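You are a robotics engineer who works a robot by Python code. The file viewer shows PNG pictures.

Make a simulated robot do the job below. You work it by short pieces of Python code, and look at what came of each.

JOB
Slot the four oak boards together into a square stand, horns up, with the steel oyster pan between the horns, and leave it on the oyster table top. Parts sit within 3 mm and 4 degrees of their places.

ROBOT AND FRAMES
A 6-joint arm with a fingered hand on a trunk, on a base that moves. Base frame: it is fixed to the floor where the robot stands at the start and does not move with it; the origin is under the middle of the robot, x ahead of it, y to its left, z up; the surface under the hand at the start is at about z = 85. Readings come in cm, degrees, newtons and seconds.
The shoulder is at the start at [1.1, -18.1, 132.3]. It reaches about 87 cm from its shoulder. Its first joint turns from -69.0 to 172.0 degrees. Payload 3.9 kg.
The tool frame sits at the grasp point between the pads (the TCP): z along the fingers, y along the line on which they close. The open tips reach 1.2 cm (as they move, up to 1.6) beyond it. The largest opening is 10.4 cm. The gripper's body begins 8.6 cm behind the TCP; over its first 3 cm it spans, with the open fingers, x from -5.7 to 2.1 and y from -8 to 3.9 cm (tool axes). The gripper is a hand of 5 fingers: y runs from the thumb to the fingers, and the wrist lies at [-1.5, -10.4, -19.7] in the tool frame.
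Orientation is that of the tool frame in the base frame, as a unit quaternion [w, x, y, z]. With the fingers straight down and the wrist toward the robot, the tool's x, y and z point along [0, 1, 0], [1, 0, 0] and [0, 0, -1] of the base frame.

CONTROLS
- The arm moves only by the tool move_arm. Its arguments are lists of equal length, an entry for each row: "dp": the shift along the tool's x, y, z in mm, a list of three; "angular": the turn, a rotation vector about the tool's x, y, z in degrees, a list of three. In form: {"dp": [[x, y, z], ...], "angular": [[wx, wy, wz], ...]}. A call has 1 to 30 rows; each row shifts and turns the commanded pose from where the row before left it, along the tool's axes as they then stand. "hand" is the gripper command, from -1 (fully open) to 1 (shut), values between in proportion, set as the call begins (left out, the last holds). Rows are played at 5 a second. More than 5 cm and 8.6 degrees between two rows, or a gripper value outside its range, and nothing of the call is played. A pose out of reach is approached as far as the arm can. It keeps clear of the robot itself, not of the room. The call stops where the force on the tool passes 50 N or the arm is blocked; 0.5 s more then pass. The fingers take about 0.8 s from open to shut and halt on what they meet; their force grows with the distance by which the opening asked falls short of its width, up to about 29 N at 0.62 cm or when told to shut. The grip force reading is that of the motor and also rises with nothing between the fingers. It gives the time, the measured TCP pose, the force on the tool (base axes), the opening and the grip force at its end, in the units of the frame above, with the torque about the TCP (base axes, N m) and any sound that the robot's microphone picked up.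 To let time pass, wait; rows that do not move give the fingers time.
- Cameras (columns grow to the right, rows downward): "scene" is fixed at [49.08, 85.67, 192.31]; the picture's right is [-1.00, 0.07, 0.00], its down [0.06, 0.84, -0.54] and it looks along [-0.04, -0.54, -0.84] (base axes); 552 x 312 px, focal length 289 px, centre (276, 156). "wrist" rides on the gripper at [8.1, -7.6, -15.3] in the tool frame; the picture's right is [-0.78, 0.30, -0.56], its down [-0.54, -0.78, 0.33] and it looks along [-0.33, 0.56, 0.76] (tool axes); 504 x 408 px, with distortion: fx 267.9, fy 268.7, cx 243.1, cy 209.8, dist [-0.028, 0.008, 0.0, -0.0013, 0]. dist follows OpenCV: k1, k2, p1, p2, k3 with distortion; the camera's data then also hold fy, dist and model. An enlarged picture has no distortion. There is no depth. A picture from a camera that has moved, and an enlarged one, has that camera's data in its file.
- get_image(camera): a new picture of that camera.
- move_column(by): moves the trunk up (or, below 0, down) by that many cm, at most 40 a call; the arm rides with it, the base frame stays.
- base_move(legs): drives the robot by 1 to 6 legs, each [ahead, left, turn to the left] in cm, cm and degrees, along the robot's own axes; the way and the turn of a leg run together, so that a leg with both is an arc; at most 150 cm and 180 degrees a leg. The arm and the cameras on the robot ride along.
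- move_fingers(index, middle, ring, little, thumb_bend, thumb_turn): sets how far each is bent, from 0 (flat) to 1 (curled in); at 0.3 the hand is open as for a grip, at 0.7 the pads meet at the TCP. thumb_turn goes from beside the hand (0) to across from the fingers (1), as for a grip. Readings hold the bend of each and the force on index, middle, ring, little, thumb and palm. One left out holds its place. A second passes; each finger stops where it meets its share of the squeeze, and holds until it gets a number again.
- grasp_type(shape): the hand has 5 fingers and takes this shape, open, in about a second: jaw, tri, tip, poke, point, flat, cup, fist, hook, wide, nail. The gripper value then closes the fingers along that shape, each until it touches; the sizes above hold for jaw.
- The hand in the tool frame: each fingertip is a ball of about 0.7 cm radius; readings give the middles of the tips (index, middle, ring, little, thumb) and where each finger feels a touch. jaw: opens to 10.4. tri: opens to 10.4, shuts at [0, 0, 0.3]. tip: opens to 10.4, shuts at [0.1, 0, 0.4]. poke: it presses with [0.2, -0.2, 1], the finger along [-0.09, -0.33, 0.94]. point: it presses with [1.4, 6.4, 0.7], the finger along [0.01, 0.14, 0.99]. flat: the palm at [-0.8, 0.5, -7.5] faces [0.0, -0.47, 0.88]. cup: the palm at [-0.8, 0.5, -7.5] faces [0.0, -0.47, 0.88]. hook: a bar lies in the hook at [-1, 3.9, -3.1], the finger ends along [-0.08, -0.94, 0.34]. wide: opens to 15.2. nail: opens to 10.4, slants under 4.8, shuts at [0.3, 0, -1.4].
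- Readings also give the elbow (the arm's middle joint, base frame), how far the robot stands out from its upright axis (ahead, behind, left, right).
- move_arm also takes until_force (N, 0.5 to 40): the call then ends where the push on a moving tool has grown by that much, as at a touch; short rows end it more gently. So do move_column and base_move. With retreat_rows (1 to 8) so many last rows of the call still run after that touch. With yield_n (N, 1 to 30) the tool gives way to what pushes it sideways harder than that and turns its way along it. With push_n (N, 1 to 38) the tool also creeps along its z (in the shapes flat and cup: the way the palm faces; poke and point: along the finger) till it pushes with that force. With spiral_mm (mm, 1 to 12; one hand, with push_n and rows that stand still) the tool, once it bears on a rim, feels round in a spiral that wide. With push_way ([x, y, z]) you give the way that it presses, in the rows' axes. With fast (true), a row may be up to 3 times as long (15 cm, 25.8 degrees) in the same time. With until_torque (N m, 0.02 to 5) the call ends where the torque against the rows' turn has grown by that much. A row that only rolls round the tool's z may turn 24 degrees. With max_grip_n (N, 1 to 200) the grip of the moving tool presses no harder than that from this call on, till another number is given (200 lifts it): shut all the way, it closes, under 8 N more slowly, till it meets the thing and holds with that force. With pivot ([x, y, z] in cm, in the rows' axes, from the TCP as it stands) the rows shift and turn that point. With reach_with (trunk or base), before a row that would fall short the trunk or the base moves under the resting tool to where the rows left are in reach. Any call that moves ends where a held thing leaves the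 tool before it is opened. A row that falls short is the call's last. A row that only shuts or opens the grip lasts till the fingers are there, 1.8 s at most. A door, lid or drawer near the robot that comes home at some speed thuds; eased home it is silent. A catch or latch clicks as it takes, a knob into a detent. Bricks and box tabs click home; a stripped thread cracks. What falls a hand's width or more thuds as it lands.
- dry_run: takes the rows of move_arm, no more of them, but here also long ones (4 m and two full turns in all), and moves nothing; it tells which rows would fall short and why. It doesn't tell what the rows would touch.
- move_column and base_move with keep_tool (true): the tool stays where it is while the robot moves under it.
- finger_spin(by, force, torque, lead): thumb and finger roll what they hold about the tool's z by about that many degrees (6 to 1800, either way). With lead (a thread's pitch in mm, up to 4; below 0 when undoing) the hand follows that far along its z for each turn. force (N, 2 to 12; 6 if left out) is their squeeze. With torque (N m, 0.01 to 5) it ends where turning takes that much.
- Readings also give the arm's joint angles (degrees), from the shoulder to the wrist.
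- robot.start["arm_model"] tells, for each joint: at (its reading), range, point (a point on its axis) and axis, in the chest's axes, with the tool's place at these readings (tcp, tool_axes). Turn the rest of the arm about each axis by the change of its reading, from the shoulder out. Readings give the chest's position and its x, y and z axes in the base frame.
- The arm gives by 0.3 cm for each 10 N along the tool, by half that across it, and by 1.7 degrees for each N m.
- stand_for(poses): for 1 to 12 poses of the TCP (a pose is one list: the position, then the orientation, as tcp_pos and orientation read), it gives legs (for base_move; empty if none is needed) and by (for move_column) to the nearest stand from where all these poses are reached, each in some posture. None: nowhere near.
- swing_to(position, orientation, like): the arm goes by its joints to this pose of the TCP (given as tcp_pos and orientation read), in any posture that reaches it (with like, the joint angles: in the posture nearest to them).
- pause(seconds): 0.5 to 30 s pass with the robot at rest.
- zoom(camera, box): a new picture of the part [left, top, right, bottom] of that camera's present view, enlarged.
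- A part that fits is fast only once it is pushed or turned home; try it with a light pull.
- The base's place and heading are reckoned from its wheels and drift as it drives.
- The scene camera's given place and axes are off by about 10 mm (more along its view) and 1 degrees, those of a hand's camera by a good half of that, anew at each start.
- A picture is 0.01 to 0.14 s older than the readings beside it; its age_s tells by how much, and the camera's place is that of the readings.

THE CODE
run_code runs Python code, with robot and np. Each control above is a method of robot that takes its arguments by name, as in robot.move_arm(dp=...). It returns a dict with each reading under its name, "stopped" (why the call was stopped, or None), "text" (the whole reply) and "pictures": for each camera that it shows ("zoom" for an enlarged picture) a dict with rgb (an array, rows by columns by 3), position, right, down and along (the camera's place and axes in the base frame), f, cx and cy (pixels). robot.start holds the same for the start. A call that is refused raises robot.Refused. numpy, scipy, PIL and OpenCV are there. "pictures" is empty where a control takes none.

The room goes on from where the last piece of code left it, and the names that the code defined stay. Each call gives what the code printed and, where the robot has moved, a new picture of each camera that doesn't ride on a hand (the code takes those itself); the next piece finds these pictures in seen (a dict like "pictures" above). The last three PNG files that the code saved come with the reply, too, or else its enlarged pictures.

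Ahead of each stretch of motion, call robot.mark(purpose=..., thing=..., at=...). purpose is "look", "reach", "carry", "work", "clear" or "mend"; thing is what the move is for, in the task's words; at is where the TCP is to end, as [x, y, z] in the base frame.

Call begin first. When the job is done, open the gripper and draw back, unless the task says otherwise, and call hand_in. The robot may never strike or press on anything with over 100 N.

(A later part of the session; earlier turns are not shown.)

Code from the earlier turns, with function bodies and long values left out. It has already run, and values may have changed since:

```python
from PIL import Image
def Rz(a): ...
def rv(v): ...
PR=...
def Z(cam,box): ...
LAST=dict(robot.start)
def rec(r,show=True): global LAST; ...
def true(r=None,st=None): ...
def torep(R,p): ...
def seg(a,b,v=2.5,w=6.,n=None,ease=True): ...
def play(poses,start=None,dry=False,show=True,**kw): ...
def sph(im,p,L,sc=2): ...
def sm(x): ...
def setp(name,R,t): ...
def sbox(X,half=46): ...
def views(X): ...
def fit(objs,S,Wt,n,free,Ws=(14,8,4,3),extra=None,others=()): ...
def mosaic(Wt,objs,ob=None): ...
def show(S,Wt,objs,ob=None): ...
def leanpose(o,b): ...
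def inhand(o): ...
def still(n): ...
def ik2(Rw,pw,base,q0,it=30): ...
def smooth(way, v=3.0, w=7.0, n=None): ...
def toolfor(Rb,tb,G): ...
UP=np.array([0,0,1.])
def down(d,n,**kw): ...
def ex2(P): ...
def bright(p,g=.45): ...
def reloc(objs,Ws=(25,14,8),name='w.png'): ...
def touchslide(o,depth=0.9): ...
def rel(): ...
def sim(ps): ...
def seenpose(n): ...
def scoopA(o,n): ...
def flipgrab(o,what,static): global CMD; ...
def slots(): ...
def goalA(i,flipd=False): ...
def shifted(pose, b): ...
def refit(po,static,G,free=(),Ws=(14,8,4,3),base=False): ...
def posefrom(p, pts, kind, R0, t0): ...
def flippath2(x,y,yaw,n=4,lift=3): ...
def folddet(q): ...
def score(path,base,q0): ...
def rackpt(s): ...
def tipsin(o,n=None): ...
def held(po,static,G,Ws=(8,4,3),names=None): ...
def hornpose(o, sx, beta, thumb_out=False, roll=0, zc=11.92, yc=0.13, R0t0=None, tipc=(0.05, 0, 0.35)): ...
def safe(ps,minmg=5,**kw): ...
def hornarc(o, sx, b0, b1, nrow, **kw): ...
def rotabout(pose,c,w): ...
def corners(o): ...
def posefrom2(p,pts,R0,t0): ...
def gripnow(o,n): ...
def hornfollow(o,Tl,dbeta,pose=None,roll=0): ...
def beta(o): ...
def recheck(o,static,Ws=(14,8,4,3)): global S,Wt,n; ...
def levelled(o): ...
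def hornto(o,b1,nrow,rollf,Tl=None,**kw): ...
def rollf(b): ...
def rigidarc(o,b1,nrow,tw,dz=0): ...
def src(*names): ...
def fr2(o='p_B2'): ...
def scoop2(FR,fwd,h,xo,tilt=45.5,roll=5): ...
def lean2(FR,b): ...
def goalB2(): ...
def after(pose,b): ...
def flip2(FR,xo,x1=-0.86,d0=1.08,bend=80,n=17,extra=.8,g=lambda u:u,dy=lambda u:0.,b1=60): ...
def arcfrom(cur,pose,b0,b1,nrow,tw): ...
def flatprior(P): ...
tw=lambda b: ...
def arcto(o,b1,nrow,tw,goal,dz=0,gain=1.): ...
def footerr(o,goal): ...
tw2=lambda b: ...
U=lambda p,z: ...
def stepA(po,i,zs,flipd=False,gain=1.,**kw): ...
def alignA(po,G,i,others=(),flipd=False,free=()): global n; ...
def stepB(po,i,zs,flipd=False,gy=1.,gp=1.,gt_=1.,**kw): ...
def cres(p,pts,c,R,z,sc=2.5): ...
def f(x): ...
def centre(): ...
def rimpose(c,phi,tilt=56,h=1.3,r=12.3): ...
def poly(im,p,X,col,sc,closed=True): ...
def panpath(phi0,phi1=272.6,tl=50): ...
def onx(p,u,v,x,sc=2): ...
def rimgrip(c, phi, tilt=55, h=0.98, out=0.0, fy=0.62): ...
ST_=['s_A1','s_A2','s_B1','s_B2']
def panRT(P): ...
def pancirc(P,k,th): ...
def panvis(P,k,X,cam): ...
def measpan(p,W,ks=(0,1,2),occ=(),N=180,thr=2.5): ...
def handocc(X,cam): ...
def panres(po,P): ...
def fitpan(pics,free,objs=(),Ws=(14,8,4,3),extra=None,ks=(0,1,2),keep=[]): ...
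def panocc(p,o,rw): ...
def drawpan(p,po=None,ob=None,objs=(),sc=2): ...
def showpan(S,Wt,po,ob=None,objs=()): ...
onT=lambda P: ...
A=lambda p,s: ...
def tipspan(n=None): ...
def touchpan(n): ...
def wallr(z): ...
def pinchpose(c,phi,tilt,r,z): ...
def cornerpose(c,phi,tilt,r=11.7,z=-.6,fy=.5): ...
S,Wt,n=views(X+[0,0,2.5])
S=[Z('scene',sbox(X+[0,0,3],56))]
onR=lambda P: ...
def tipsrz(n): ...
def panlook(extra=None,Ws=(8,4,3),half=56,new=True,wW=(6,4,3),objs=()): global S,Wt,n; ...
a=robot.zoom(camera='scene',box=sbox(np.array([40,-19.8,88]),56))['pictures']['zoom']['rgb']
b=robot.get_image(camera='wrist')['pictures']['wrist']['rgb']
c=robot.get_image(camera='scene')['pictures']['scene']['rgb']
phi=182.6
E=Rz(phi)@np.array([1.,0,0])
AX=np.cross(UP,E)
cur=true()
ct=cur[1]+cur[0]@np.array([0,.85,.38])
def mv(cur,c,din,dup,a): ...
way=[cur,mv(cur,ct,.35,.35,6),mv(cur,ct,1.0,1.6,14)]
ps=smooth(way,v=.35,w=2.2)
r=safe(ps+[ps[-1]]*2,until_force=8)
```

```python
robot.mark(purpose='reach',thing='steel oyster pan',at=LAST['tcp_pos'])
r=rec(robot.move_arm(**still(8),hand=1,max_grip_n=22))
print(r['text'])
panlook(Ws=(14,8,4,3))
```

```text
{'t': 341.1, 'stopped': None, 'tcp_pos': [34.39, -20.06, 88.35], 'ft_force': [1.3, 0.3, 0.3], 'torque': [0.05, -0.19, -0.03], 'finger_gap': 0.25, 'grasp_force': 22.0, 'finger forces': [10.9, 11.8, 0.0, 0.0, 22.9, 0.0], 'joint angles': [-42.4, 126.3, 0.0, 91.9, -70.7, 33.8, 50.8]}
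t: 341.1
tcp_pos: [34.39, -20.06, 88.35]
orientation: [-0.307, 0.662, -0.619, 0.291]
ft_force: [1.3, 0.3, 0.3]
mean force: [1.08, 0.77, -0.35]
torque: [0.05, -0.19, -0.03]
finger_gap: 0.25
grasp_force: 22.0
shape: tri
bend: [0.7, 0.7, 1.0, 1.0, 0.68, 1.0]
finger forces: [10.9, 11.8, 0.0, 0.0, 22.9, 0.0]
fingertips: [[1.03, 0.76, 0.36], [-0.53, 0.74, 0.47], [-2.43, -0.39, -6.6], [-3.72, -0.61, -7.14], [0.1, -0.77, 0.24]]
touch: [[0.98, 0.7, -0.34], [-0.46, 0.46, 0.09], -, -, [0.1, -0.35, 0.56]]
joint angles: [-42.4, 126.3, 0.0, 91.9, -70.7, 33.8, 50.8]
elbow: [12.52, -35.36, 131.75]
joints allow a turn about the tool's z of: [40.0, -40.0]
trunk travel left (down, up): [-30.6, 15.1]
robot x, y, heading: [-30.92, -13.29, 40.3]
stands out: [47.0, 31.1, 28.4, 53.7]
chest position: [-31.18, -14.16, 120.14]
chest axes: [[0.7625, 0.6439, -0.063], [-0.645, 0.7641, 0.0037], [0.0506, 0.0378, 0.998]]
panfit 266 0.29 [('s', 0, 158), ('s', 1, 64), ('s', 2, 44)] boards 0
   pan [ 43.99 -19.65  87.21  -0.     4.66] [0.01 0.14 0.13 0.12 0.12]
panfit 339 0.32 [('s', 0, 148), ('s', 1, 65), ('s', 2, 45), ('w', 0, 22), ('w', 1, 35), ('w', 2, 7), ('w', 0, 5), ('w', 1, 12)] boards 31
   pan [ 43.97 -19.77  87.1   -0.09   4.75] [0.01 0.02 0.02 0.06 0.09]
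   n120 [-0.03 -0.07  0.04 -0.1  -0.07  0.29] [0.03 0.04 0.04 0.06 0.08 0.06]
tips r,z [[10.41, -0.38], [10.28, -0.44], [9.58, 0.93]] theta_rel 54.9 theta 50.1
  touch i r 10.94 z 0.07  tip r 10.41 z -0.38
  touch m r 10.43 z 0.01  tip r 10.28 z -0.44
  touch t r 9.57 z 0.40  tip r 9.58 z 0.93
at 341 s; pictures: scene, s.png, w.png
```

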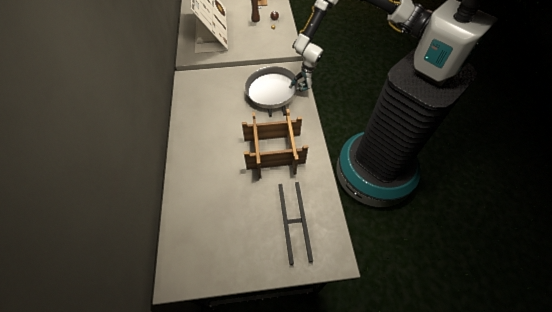

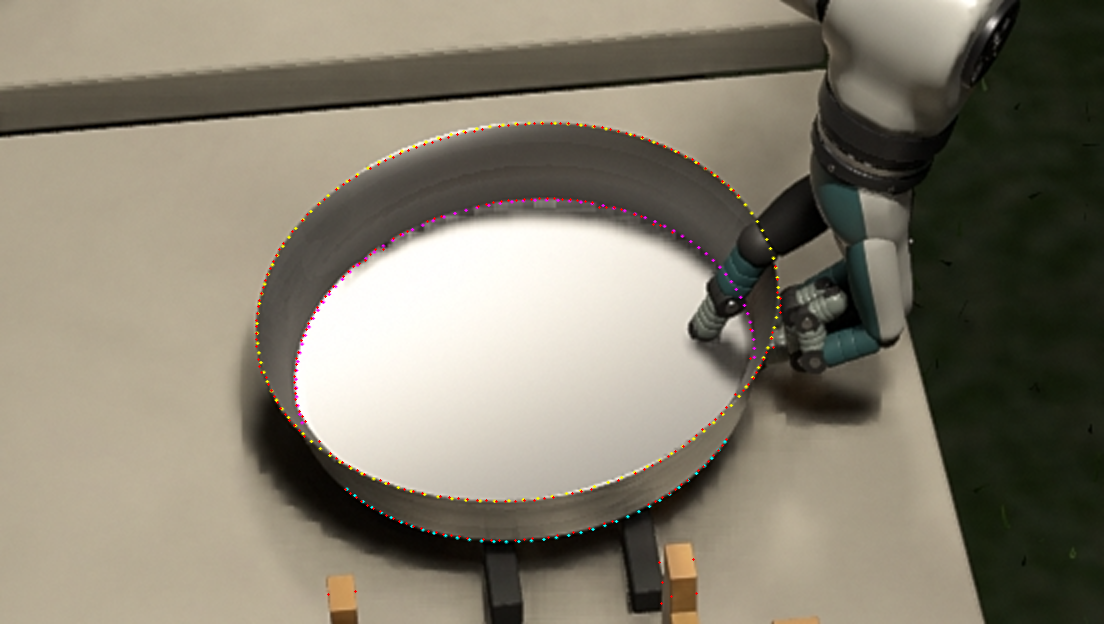

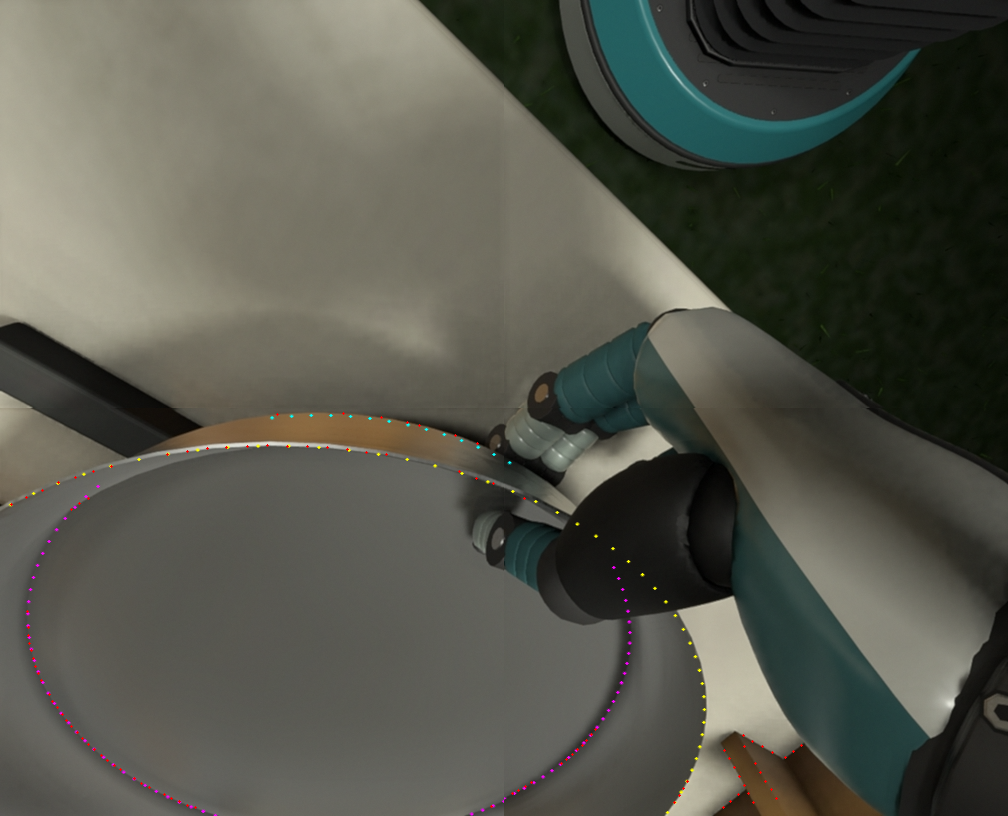

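```python
cur=true();ct=cur[1]+cur[0]@np.array([0,.5,0.1])
for a in (10,14,18,22,26):
    w=[cur,mv(cur,ct,0,1.4,a),mv(cur,ct,0,13,a)]
    ps=seg(w[0],w[1],w=3)+seg(w[1],w[2],v=2)
    mg,qs=sim(ps)
    print(a,round(mg,1),[round(folddet(q),1) for q in qs][::2],np.round(qs[-1]),play(ps,dry=True)[:100])
```

```text
10 19.5 [np.float64(18.9), np.float64(16.7), np.float64(15.2), np.float64(13.9), np.float64(12.6), np.float64(11.8), np.float64(11.7)] [-16. 119.   0. 102. -87.  51.  60.] every row is in reach
fingertips at the last pose, as now bent (base frame): [[34.2, -21.0, 100.5], 
14 17.1 [np.float64(18.8), np.float64(16.6), np.float64(14.7), np.float64(13.5), np.float64(11.9), np.float64(10.5), np.float64(10.0)] [-15. 119.   0. 105. -95.  51.  66.] every row is in reach
fingertips at the last pose, as now bent (base frame): [[34.3, -21.0, 100.6], 
18 13.9 [np.float64(18.9), np.float64(17.0), np.float64(15.0), np.float64(13.7), np.float64(12.8), np.float64(10.9), np.float64(9.3), np.float64(8.5)] [ -15.  118.    0.  108. -102.   50.   73.] every row is in reach
fingertips at the last pose, as now bent (base frame): [[34.3, -21.0, 100.5], 
22 10.2 [np.float64(19.0), np.float64(17.2), np.float64(15.3), np.float64(13.9), np.float64(13.2), np.float64(12.3), np.float64(10.3), np.float64(8.4), np.float64(7.2)] [ -15.  118.    0.  111. -109.   50.   80.] every row is in reach
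fingertips at the last pose, as now bent (base frame): [[34.3, -21.0, 100.5], 
26 7.0 [np.float64(19.0), np.float64(17.2), np.float64(15.2), np.float64(13.9), np.float64(13.1), np.float64(12.9), np.float64(11.1), np.float64(8.8), np.float64(7.0), np.float64(6.0)] [ -16.  119.    0.  114. -117.   50.   88.] every row is in reach
fingertips at the last pose, as now bent (base frame): [[34.3, -21.0, 100.6],
at 341 s; pictures: scene
```

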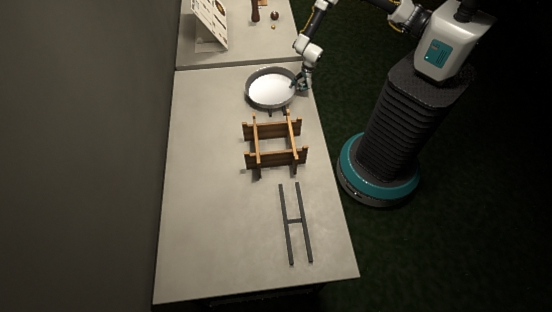

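```python
end=mv(cur,ct,0,1.3,14)
ps=seg(cur,end,w=2.0)
robot.mark(purpose='carry',thing='steel oyster pan',at=[float(x) for x in torep(*end)[1]])
r=safe(ps+[ps[-1]]*3,max_grip_n=25)
print(r['text'])
PR['pan']=np.array([44.0,-19.75,87.6,0,7])
panlook(Ws=(14,8,4,3))
```

```text
{'t': 344.6, 'stopped': None, 'tcp_pos': [34.24, -19.97, 89.71], 'ft_force': [0.2, -0.2, -5.0], 'torque': [0.0, 0.46, -0.03], 'finger_gap': 0.34, 'grasp_force': 24.4, 'finger forces': [21.1, 16.1, 0.0, 0.0, 33.0, 0.0], 'joint angles': [-39.8, 129.6, 0.0, 102.1, -105.7, 30.5, 88.5]}
t: 344.6
tcp_pos: [34.24, -19.97, 89.71]
orientation: [-0.381, 0.621, -0.582, 0.362]
ft_force: [0.2, -0.2, -5.0]
mean force: [-0.03, -0.06, -5.34]
torque: [0.0, 0.46, -0.03]
finger_gap: 0.34
grasp_force: 24.4
shape: tri
bend: [0.67, 0.68, 1.0, 1.0, 0.68, 1.0]
finger forces: [21.1, 16.1, 0.0, 0.0, 33.0, 0.0]
fingertips: [[1.55, 0.78, 0.48], [-0.76, 0.9, 0.37], [-2.43, -0.39, -6.6], [-3.72, -0.61, -7.14], [0.1, -0.4, 0.03]]
touch: [[1.61, 0.45, 0.1], [-0.78, 0.56, 0.27], -, -, [0.08, -0.02, 0.32]]
joint angles: [-39.8, 129.6, 0.0, 102.1, -105.7, 30.5, 88.5]
elbow: [12.32, -34.37, 133.33]
joints allow a turn about the tool's z of: [30.0, -30.0]
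trunk travel left (down, up): [-30.6, 15.1]
robot x, y, heading: [-30.92, -13.29, 40.3]
stands out: [46.7, 31.1, 28.4, 51.4]
chest position: [-31.13, -14.2, 120.14]
chest axes: [[0.7624, 0.644, -0.0632], [-0.645, 0.7641, 0.0043], [0.051, 0.0375, 0.998]]
panfit 77 0.57 [('s', 0, 44), ('s', 1, 18), ('s', 2, 15)] boards 0
   pan [ 44.26 -16.37  91.74  -3.02  11.15] [0.03 0.27 0.25 0.29 0.36]
panfit 87 0.51 [('s', 0, 44), ('s', 1, 24), ('s', 2, 14), ('w', 0, 4), ('w', 0, 1)] boards 27
   pan [ 44.37 -16.63  91.56  -4.07  10.01] [0.03 0.07 0.07 0.2  0.22]
   n121 [-0.11  0.02 -0.04 -0.04  0.08  0.15] [0.06 0.07 0.06 0.08 0.1  0.09]
tips r,z [[11.01, -4.96], [10.5, -4.92], [10.66, -3.62]] theta_rel 73.5 theta 63.3
  touch i r 11.30 z -4.54  tip r 11.01 z -4.96
  touch m r 10.49 z -4.56  tip r 10.50 z -4.92
  touch t r 10.48 z -4.07  tip r 10.66 z -3.62
at 345 s; pictures: scene, s.png, w.png
```

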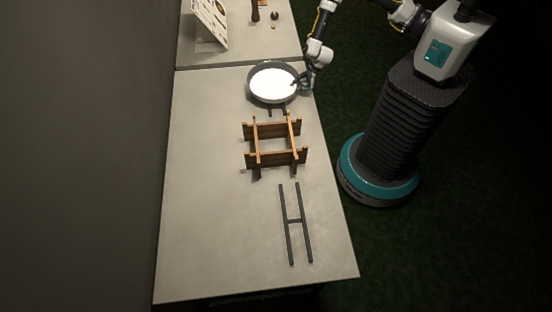

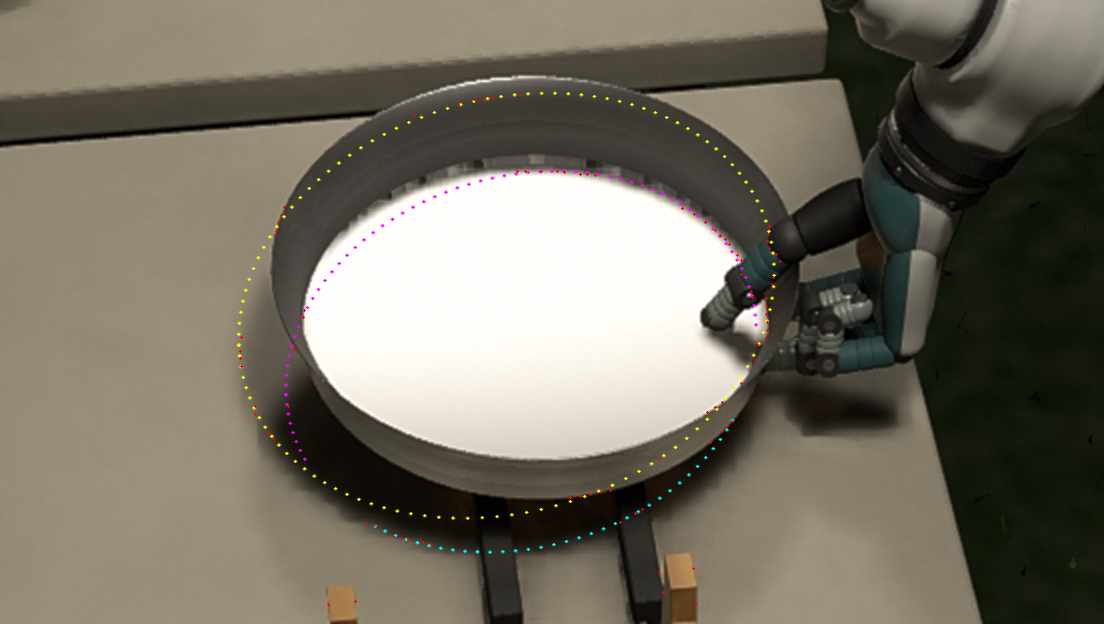

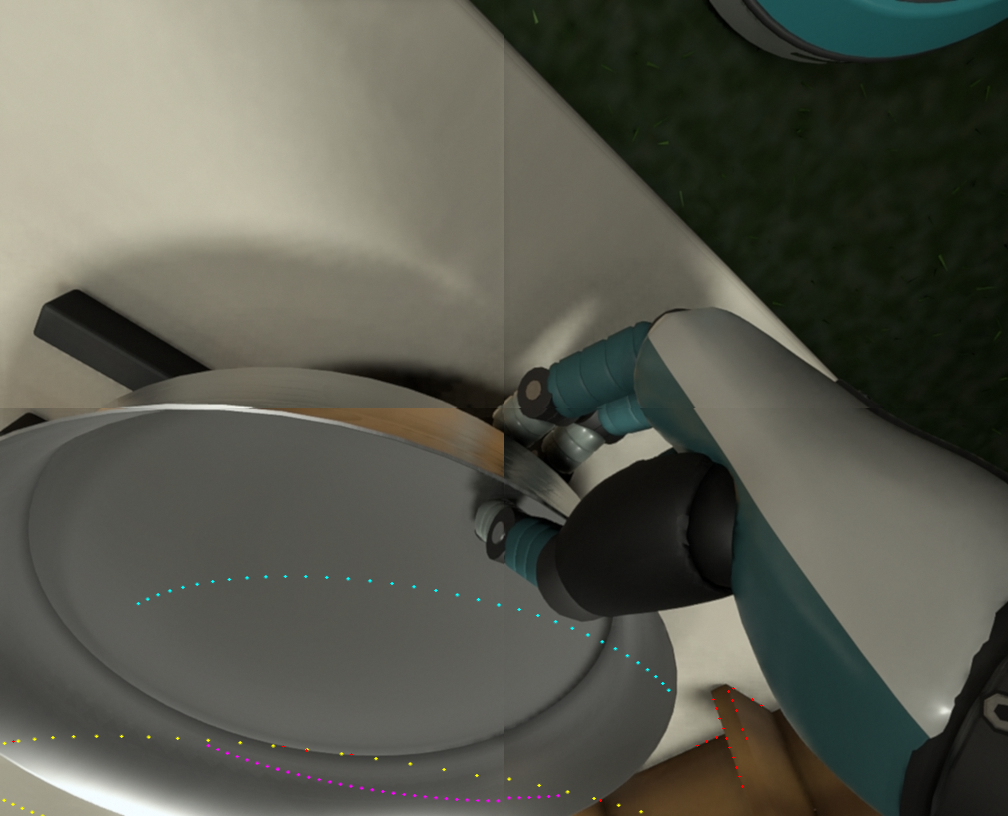

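```python
PR['pan']=np.array([43.7,-20.5,89.4,3,-2.])
panlook(Ws=(25,14,8,4,3),new=False,wW=(14,8,4,3))
```

```text
panfit 270 0.25 [('s', 0, 158), ('s', 1, 59), ('s', 2, 53)] boards 0
   pan [ 43.28 -21.26  89.33  -1.68  -0.71] [0.02 0.13 0.12 0.12 0.12]
panfit 399 0.27 [('s', 0, 155), ('s', 1, 52), ('s', 2, 55), ('w', 2, 15), ('w', 0, 25), ('w', 1, 81), ('w', 2, 2), ('w', 0, 12), ('w', 1, 2)] boards 31
   pan [ 43.26 -21.21  89.34  -1.21  -0.63] [0.01 0.02 0.02 0.07 0.08]
   n121 [ 0.07  0.13  0.18 -0.53 -0.13  0.5 ] [0.03 0.05 0.04 0.06 0.08 0.06]
tips r,z [[9.35, -0.3], [9.81, -0.34], [9.35, 0.96]] theta_rel 62.9 theta 63.5
  touch i r 9.53 z 0.17  tip r 9.35 z -0.30
  touch m r 9.75 z 0.00  tip r 9.81 z -0.34
  touch t r 9.27 z 0.49  tip r 9.35 z 0.96
at 345 s; pictures: s.png, w.png
```

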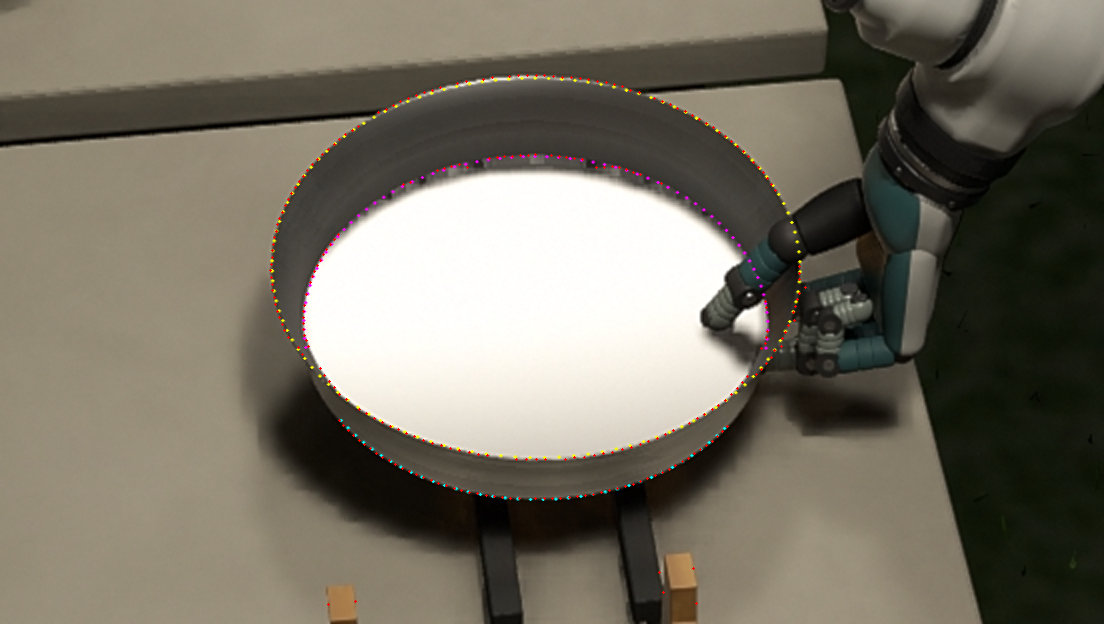

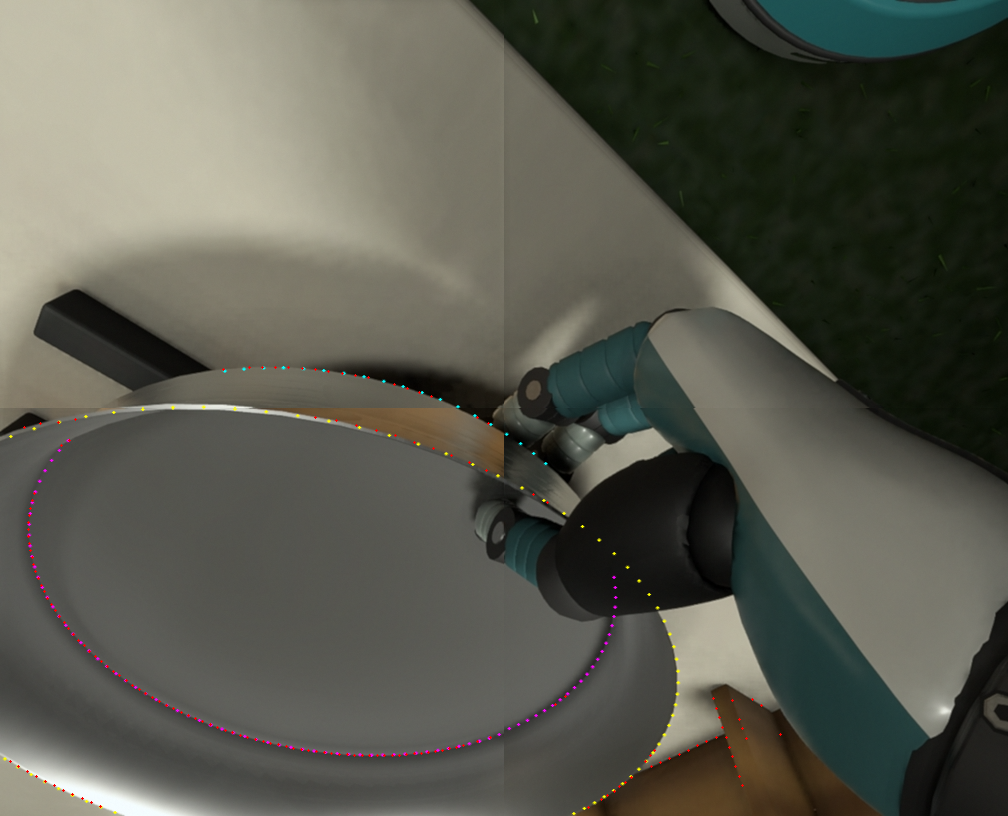

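```python
P0=PR['pan'].copy()
r=rec(robot.pause(seconds=2.5));print(r.get('mean force'),r['fingertips'],r.get('touch'),r['bend'])
panlook(Ws=(8,4,3))
print(PR['pan']-P0)
```

```text
{'t': 347.1, 'stopped': None, 'tcp_pos': [34.26, -19.93, 89.75], 'ft_force': [-0.1, 0.1, -5.4], 'torque': [0.11, 0.52, -0.06], 'finger_gap': 0.57, 'grasp_force': 25.2, 'finger forces': [17.6, 15.9, 0.0, 0.0, 29.1, 0.0], 'joint angles': [-39.8, 129.6, 0.0, 102.1, -105.7, 30.5, 88.4]}
[0.05, 0.18, -5.4] [[0.71, 0.98, 0.38], [-0.85, 0.84, 0.34], [-2.43, -0.39, -6.6], [-3.72, -0.61, -7.14], [0.02, -0.35, -0.06]] [[0.69, 0.59, 0.17], [-0.75, 0.49, 0.19], None, None, [-0.01, 0.02, 0.22]] [0.68, 0.69, 1.0, 1.0, 0.68, 1.0]
panfit 183 0.52 [('s', 0, 129), ('s', 1, 49), ('s', 2, 5)] boards 0
   pan [ 43.31 -20.61  89.08  -2.03   0.44] [0.03 0.27 0.25 0.19 0.19]
panfit 219 0.5 [('s', 0, 125), ('s', 1, 53), ('s', 2, 5), ('w', 2, 4), ('w', 1, 21), ('w', 0, 4), ('w', 1, 6), ('w', 2, 1)] boards 26
   pan [ 43.3  -20.52  89.15  -1.95   0.33] [0.02 0.03 0.03 0.08 0.12]
   n122 [-0.07  0.01  0.01 -0.12  0.04  0.23] [0.04 0.06 0.05 0.07 0.09 0.07]
tips r,z [[9.73, -0.51], [9.87, -0.33], [9.58, 0.89]] theta_rel 63.8 theta 63.3
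  touch i r 9.75 z -0.07  tip r 9.73 z -0.51
  touch m r 9.83 z 0.05  tip r 9.87 z -0.33
  touch t r 9.49 z 0.44  tip r 9.58 z 0.89
[ 0.04  0.69 -0.19 -0.73  0.96]
at 347 s; pictures: scene, s.png, w.png
```

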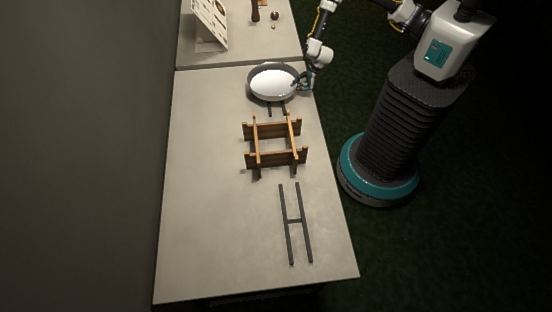

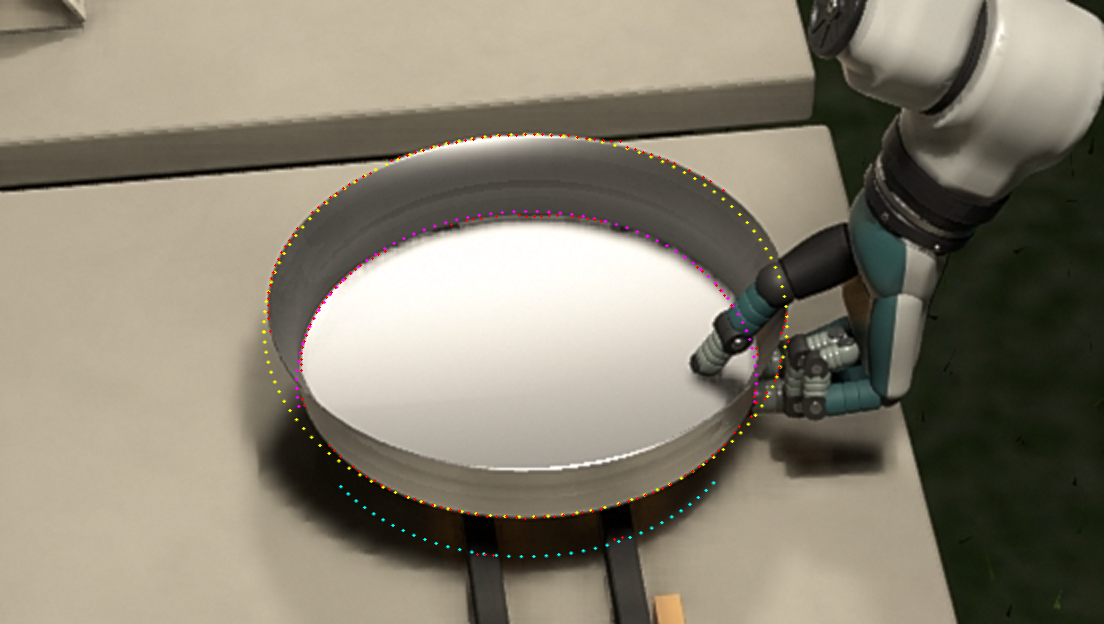

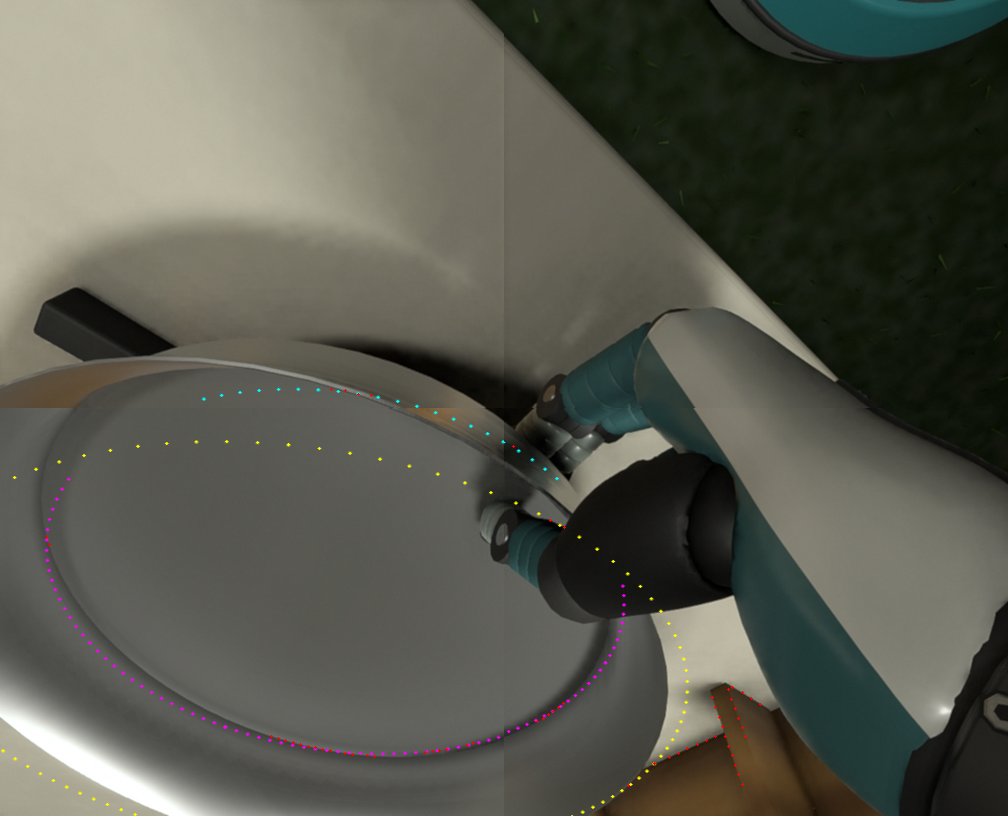

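```python
PR['pan']=np.array([43.3,-21.6,89.4,7,0.])
panlook(Ws=(25,14,8,4,3),new=False,wW=(14,8,4,3))
P1=PR['pan'].copy()
```

```text
panfit 246 0.34 [('s', 0, 152), ('s', 1, 40), ('s', 2, 54)] boards 0
   pan [ 43.06 -22.03  88.86   4.09   0.14] [0.02 0.16 0.14 0.12 0.11]
panfit 394 0.29 [('s', 0, 151), ('s', 1, 33), ('s', 2, 58), ('w', 0, 19), ('w', 1, 1), ('w', 2, 13), ('w', 0, 19), ('w', 1, 77), ('w', 0, 12), ('w', 1, 10), ('w', 2, 1)] boards 25
   pan [ 43.04 -21.86  89.     4.27   0.39] [0.01 0.02 0.02 0.06 0.08]
   n122 [-0.01 -0.07  0.05 -0.23 -0.12  0.43] [0.03 0.05 0.04 0.06 0.08 0.06]
tips r,z [[9.45, -0.4], [9.79, -0.39], [9.42, 0.93]] theta_rel 63.8 theta 63.5
  touch i r 9.47 z 0.04  tip r 9.45 z -0.40
  touch m r 9.75 z 0.00  tip r 9.79 z -0.39
  touch t r 9.33 z 0.47  tip r 9.42 z 0.93
at 347 s; pictures: s.png, w.png
```

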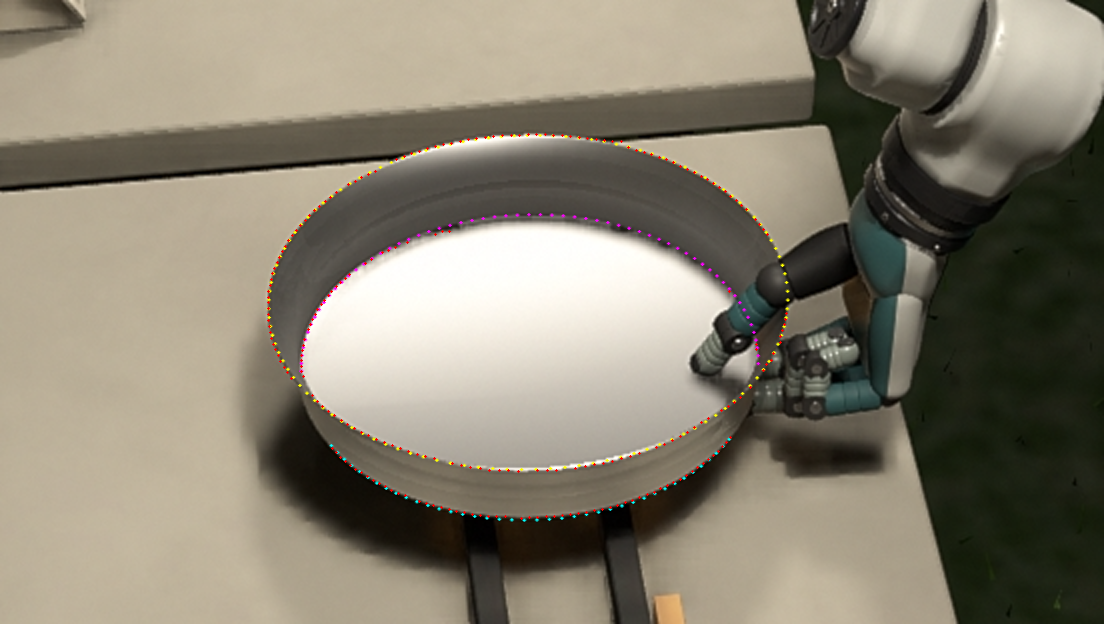

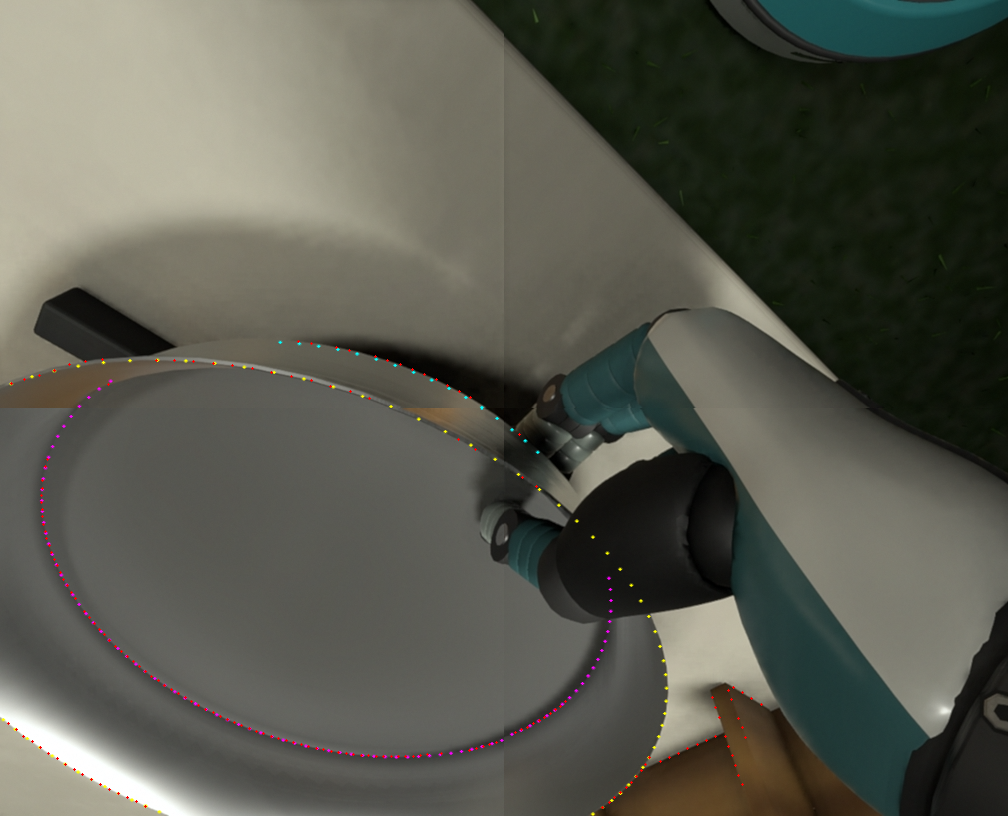

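```python
r=rec(robot.pause(seconds=3));print(r.get('mean force'),r['fingertips'],r.get('touch'),r['bend'])
panlook(Ws=(25,14,8,4,3),wW=(14,8,4,3))
print(PR['pan']-P1);P2=PR['pan'].copy()
```

```text
{'t': 350.1, 'stopped': None, 'tcp_pos': [34.26, -19.93, 89.75], 'ft_force': [-0.2, 0.5, -5.3], 'torque': [0.08, 0.53, 0.0], 'finger_gap': 0.58, 'grasp_force': 25.1, 'finger forces': [17.8, 16.1, 0.0, 0.0, 29.2, 0.0], 'joint angles': [-39.8, 129.6, 0.0, 102.1, -105.7, 30.5, 88.4]}
[0.08, -0.06, -5.29] [[0.71, 0.98, 0.38], [-0.87, 0.84, 0.36], [-2.43, -0.39, -6.6], [-3.72, -0.61, -7.14], [0.02, -0.35, -0.06]] [[0.86, 0.62, 0.16], [-0.82, 0.5, 0.2], None, None, [0.01, 0.09, 0.28]] [0.68, 0.69, 1.0, 1.0, 0.68, 1.0]
panfit 247 0.28 [('s', 0, 149), ('s', 1, 40), ('s', 2, 58)] boards 0
   pan [ 43.11 -21.84  88.94   3.17  -0.12] [0.02 0.15 0.13 0.12 0.11]
panfit 391 0.24 [('s', 0, 148), ('s', 1, 38), ('s', 2, 58), ('w', 0, 15), ('w', 2, 15), ('w', 0, 18), ('w', 1, 75), ('w', 2, 1), ('w', 0, 11), ('w', 1, 11), ('w', 2, 1)] boards 28
   pan [ 43.09 -21.64  89.1    3.39  -0.04] [0.01 0.02 0.02 0.06 0.08]
   n123 [ 0.04 -0.03  0.07 -0.28 -0.09  0.47] [0.03 0.04 0.04 0.05 0.08 0.06]
tips r,z [[9.44, -0.39], [9.75, -0.37], [9.39, 0.94]] theta_rel 63.3 theta 63.5
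  touch i r 9.46 z 0.04  tip r 9.44 z -0.39
  touch m r 9.73 z 0.01  tip r 9.75 z -0.37
  touch t r 9.28 z 0.40  tip r 9.39 z 0.94
[ 0.05  0.22  0.1  -0.88 -0.43]
at 350 s; pictures: scene, s.png, w.png
```

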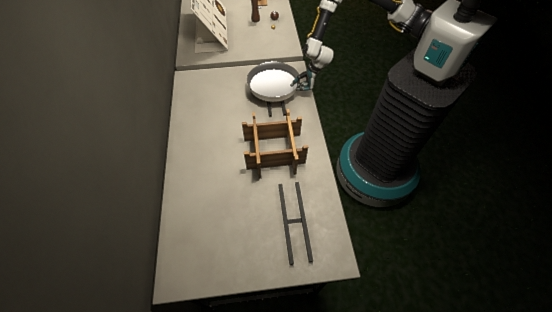

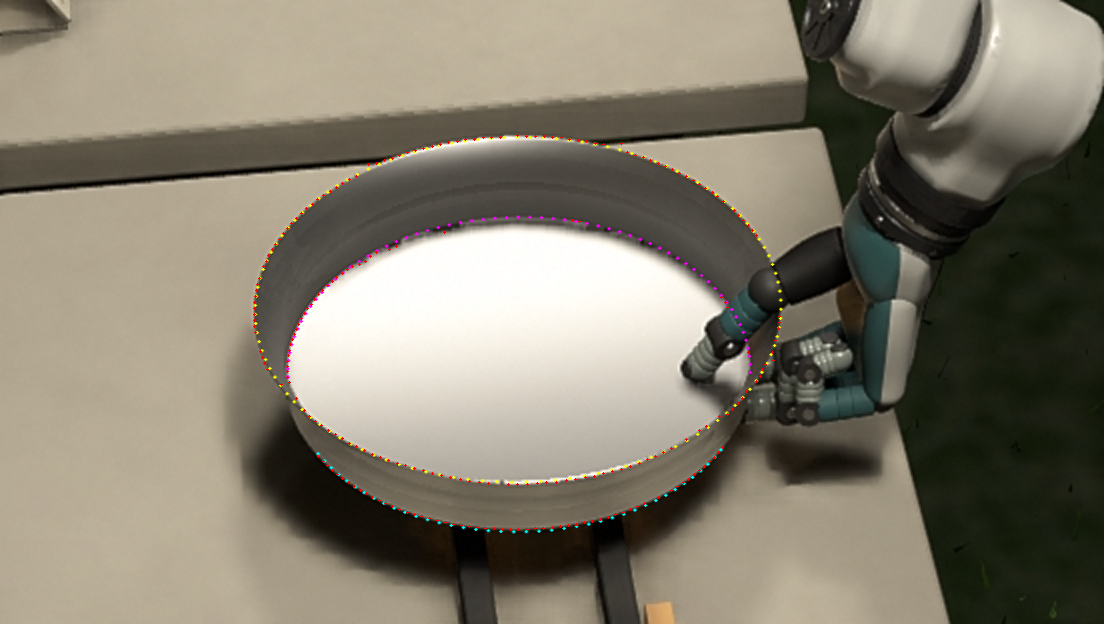

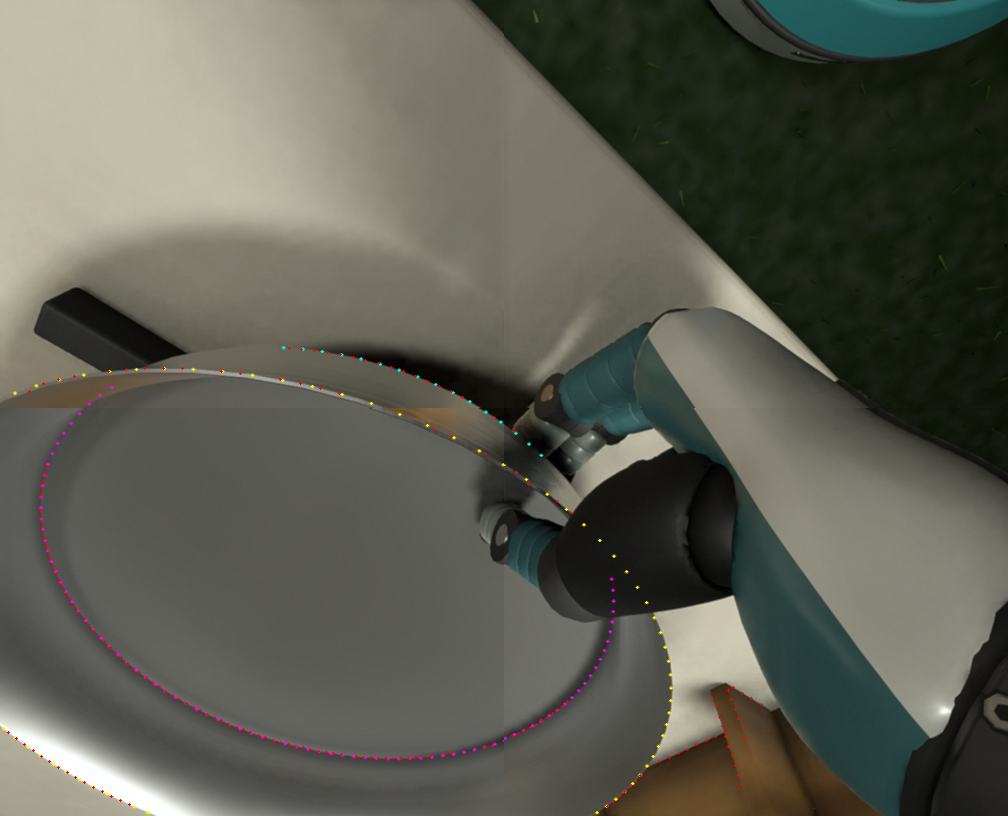

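```python
def pan_in_tool(n):
    R,t=seenpose(n);Rp,tp_=panRT(PR);return R.T@Rp[:,2],R.T@(tp_-t)
nz,cz=pan_in_tool(n);print(nz,cz)
def levelpose(R0,c,nz,cz,dyaw=0):
    u=R0@nz;ax=np.cross(u,UP);R=rv(ax/np.linalg.norm(ax)*np.degrees(np.arcsin(np.linalg.norm(ax))))@R0 if np.linalg.norm(ax)>1e-6 else R0
    R=Rz(dyaw)@R;return R,np.array(c,float)-R@cz
cur=true();pc=cur[1]+cur[0]@cz;print(pc)
for dy in (0,5,10):
    up=levelpose(cur[0],pc+[0,0,0],nz,cz,dy);up=(up[0],np.r_[cur[1][:2],up[1][2]+100.0-pc[2]])
    ps=seg(cur,up,v=1.2,w=1.5);mg,qs=sim(ps)
    print(dy,len(ps),round(mg,1),[round(float(folddet(q)),1) for q in qs][::2],np.round(qs[-1]),up[1],up[1]+up[0]@cz)
print({k:PR[k] for k in PR if k in('dims','d','bd','L') or k.startswith('s_')})
print([k for k in PR if not k.startswith('n') and not k.startswith('b')])
```

```text
[ 0.07 -0.89 -0.45] [ 2.06 -3.49  8.6 ]
[ 43.08 -21.7   89.04]
0 12 17.1 [14.3, 13.6, 12.9, 12.5, 12.3, 12.3] [-20. 125.   0. 104. -92.  48.  68.] [ 33.75 -20.04 100.6 ] [ 43.08 -21.74 100.  ]
5 12 17.3 [14.2, 13.2, 12.2, 11.3, 10.7, 10.4] [-17. 120.   0. 105. -95.  50.  61.] [ 33.75 -20.04 100.6 ] [ 43.2  -20.92 100.  ]
10 12 15.9 [14.1, 12.9, 11.4, 10.1, 9.0, 8.3] [-13. 114.   0. 105. -97.  53.  54.] [ 33.75 -20.04 100.6 ] [ 43.24 -20.09 100.  ]
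{'dims': array([13.01, 10.98,  1.81, 10.53, 11.02,  7.51,  1.29,  0.3 ,  1.17,  5.47]), 's_B2': array([45.79,  8.08,  2.69]), 's_B1': array([45.15, 23.11,  2.8 ]), 's_A1': array([ 52.98,  15.98, -87.37]), 's_A2': array([37.98, 15.23, 92.34])}
['dims', 'sc', 'wc', 'zr', 'zt', 'f_A1', 'f_B1', 'f_A2', 'f_B2', 'p_B2', 'p_B2x', 'p_B2y', 's_B2', 'p_B1', 's_B1', 'p_A1', 's_A1', 'p_A2', 's_A2', 'pan', 'pd']
at 350 s; pictures: none, as the robot has not moved
```

```python
up=levelpose(cur[0],pc,nz,cz,0);up=(up[0],np.r_[cur[1][:2],up[1][2]+102.3-pc[2]])
ps=seg(cur,up,v=1.0,w=1.5);mg,qs=sim(ps)
print(len(ps),round(mg,1),[round(float(folddet(q)),1) for q in qs][::2])
assert min(folddet(q) for q in qs)>11
robot.mark(purpose='carry',thing='steel oyster pan',at=[float(x) for x in torep(*up)[1]])
r=safe(ps+[ps[-1]]*2);print(r.get('mean force'),r['fingertips'],r.get('touch'))
R,t=true();PR['pan']=np.r_[t+R@cz,0,0]
panlook(Ws=(25,14,8,4,3),wW=(14,8,4,3));print(pan_in_tool(n),nz,cz)
```

```text
17 17.0 [14.3, 13.7, 13.1, 12.6, 12.2, 12.0, 12.0, 12.2, 12.4]
{'t': 354.8, 'stopped': None, 'tcp_pos': [34.24, -19.91, 102.8], 'ft_force': [-0.8, -0.5, -4.9], 'torque': [0.06, 0.48, 0.02], 'finger_gap': 0.57, 'grasp_force': 25.2, 'finger forces': [17.4, 16.6, 0.1, 0.1, 29.4, 0.1], 'joint angles': [-15.4, 123.5, 0.0, 105.5, -91.6, 52.6, 66.4]}
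[-0.19, 0.22, -5.44] [[0.82, 0.99, 0.41], [-0.94, 0.86, 0.37], [-2.43, -0.39, -6.6], [-3.72, -0.61, -7.14], [0.02, -0.35, -0.06]] [[0.81, 0.68, 0.19], [-0.79, 0.53, 0.28], None, None, [-0.04, 0.04, 0.29]]
panfit 240 0.39 [('s', 0, 155), ('s', 1, 48), ('s', 2, 37)] boards 0
   pan [ 43.02 -21.65 102.27  -0.58  -0.15] [0.01 0.15 0.12 0.12 0.1 ]
panfit 396 0.25 [('s', 0, 158), ('s', 1, 51), ('s', 2, 40), ('w', 0, 19), ('w', 2, 11), ('w', 0, 19), ('w', 1, 76), ('w', 2, 1), ('w', 0, 11), ('w', 1, 9), ('w', 2, 1)] boards 54
   pan [ 43.   -21.62 102.29  -0.56  -0.08] [0.01 0.02 0.02 0.05 0.07]
   n124 [ 0.05 -0.04 -0.03 -0.15  0.01  0.38] [0.03 0.04 0.03 0.05 0.07 0.05]
tips r,z [[9.33, -0.53], [9.69, -0.5], [9.31, 0.83]] theta_rel 63.4 theta 63.5
  touch i r 9.39 z -0.15  tip r 9.33 z -0.53
  touch m r 9.58 z -0.16  tip r 9.69 z -0.50
  touch t r 9.18 z 0.32  tip r 9.31 z 0.83
(array([ 0.06, -0.89, -0.45]), array([ 1.99, -3.57,  8.49])) [ 0.07 -0.89 -0.45] [ 2.06 -3.49  8.6 ]
at 355 s; pictures: scene, s.png, w.png
```

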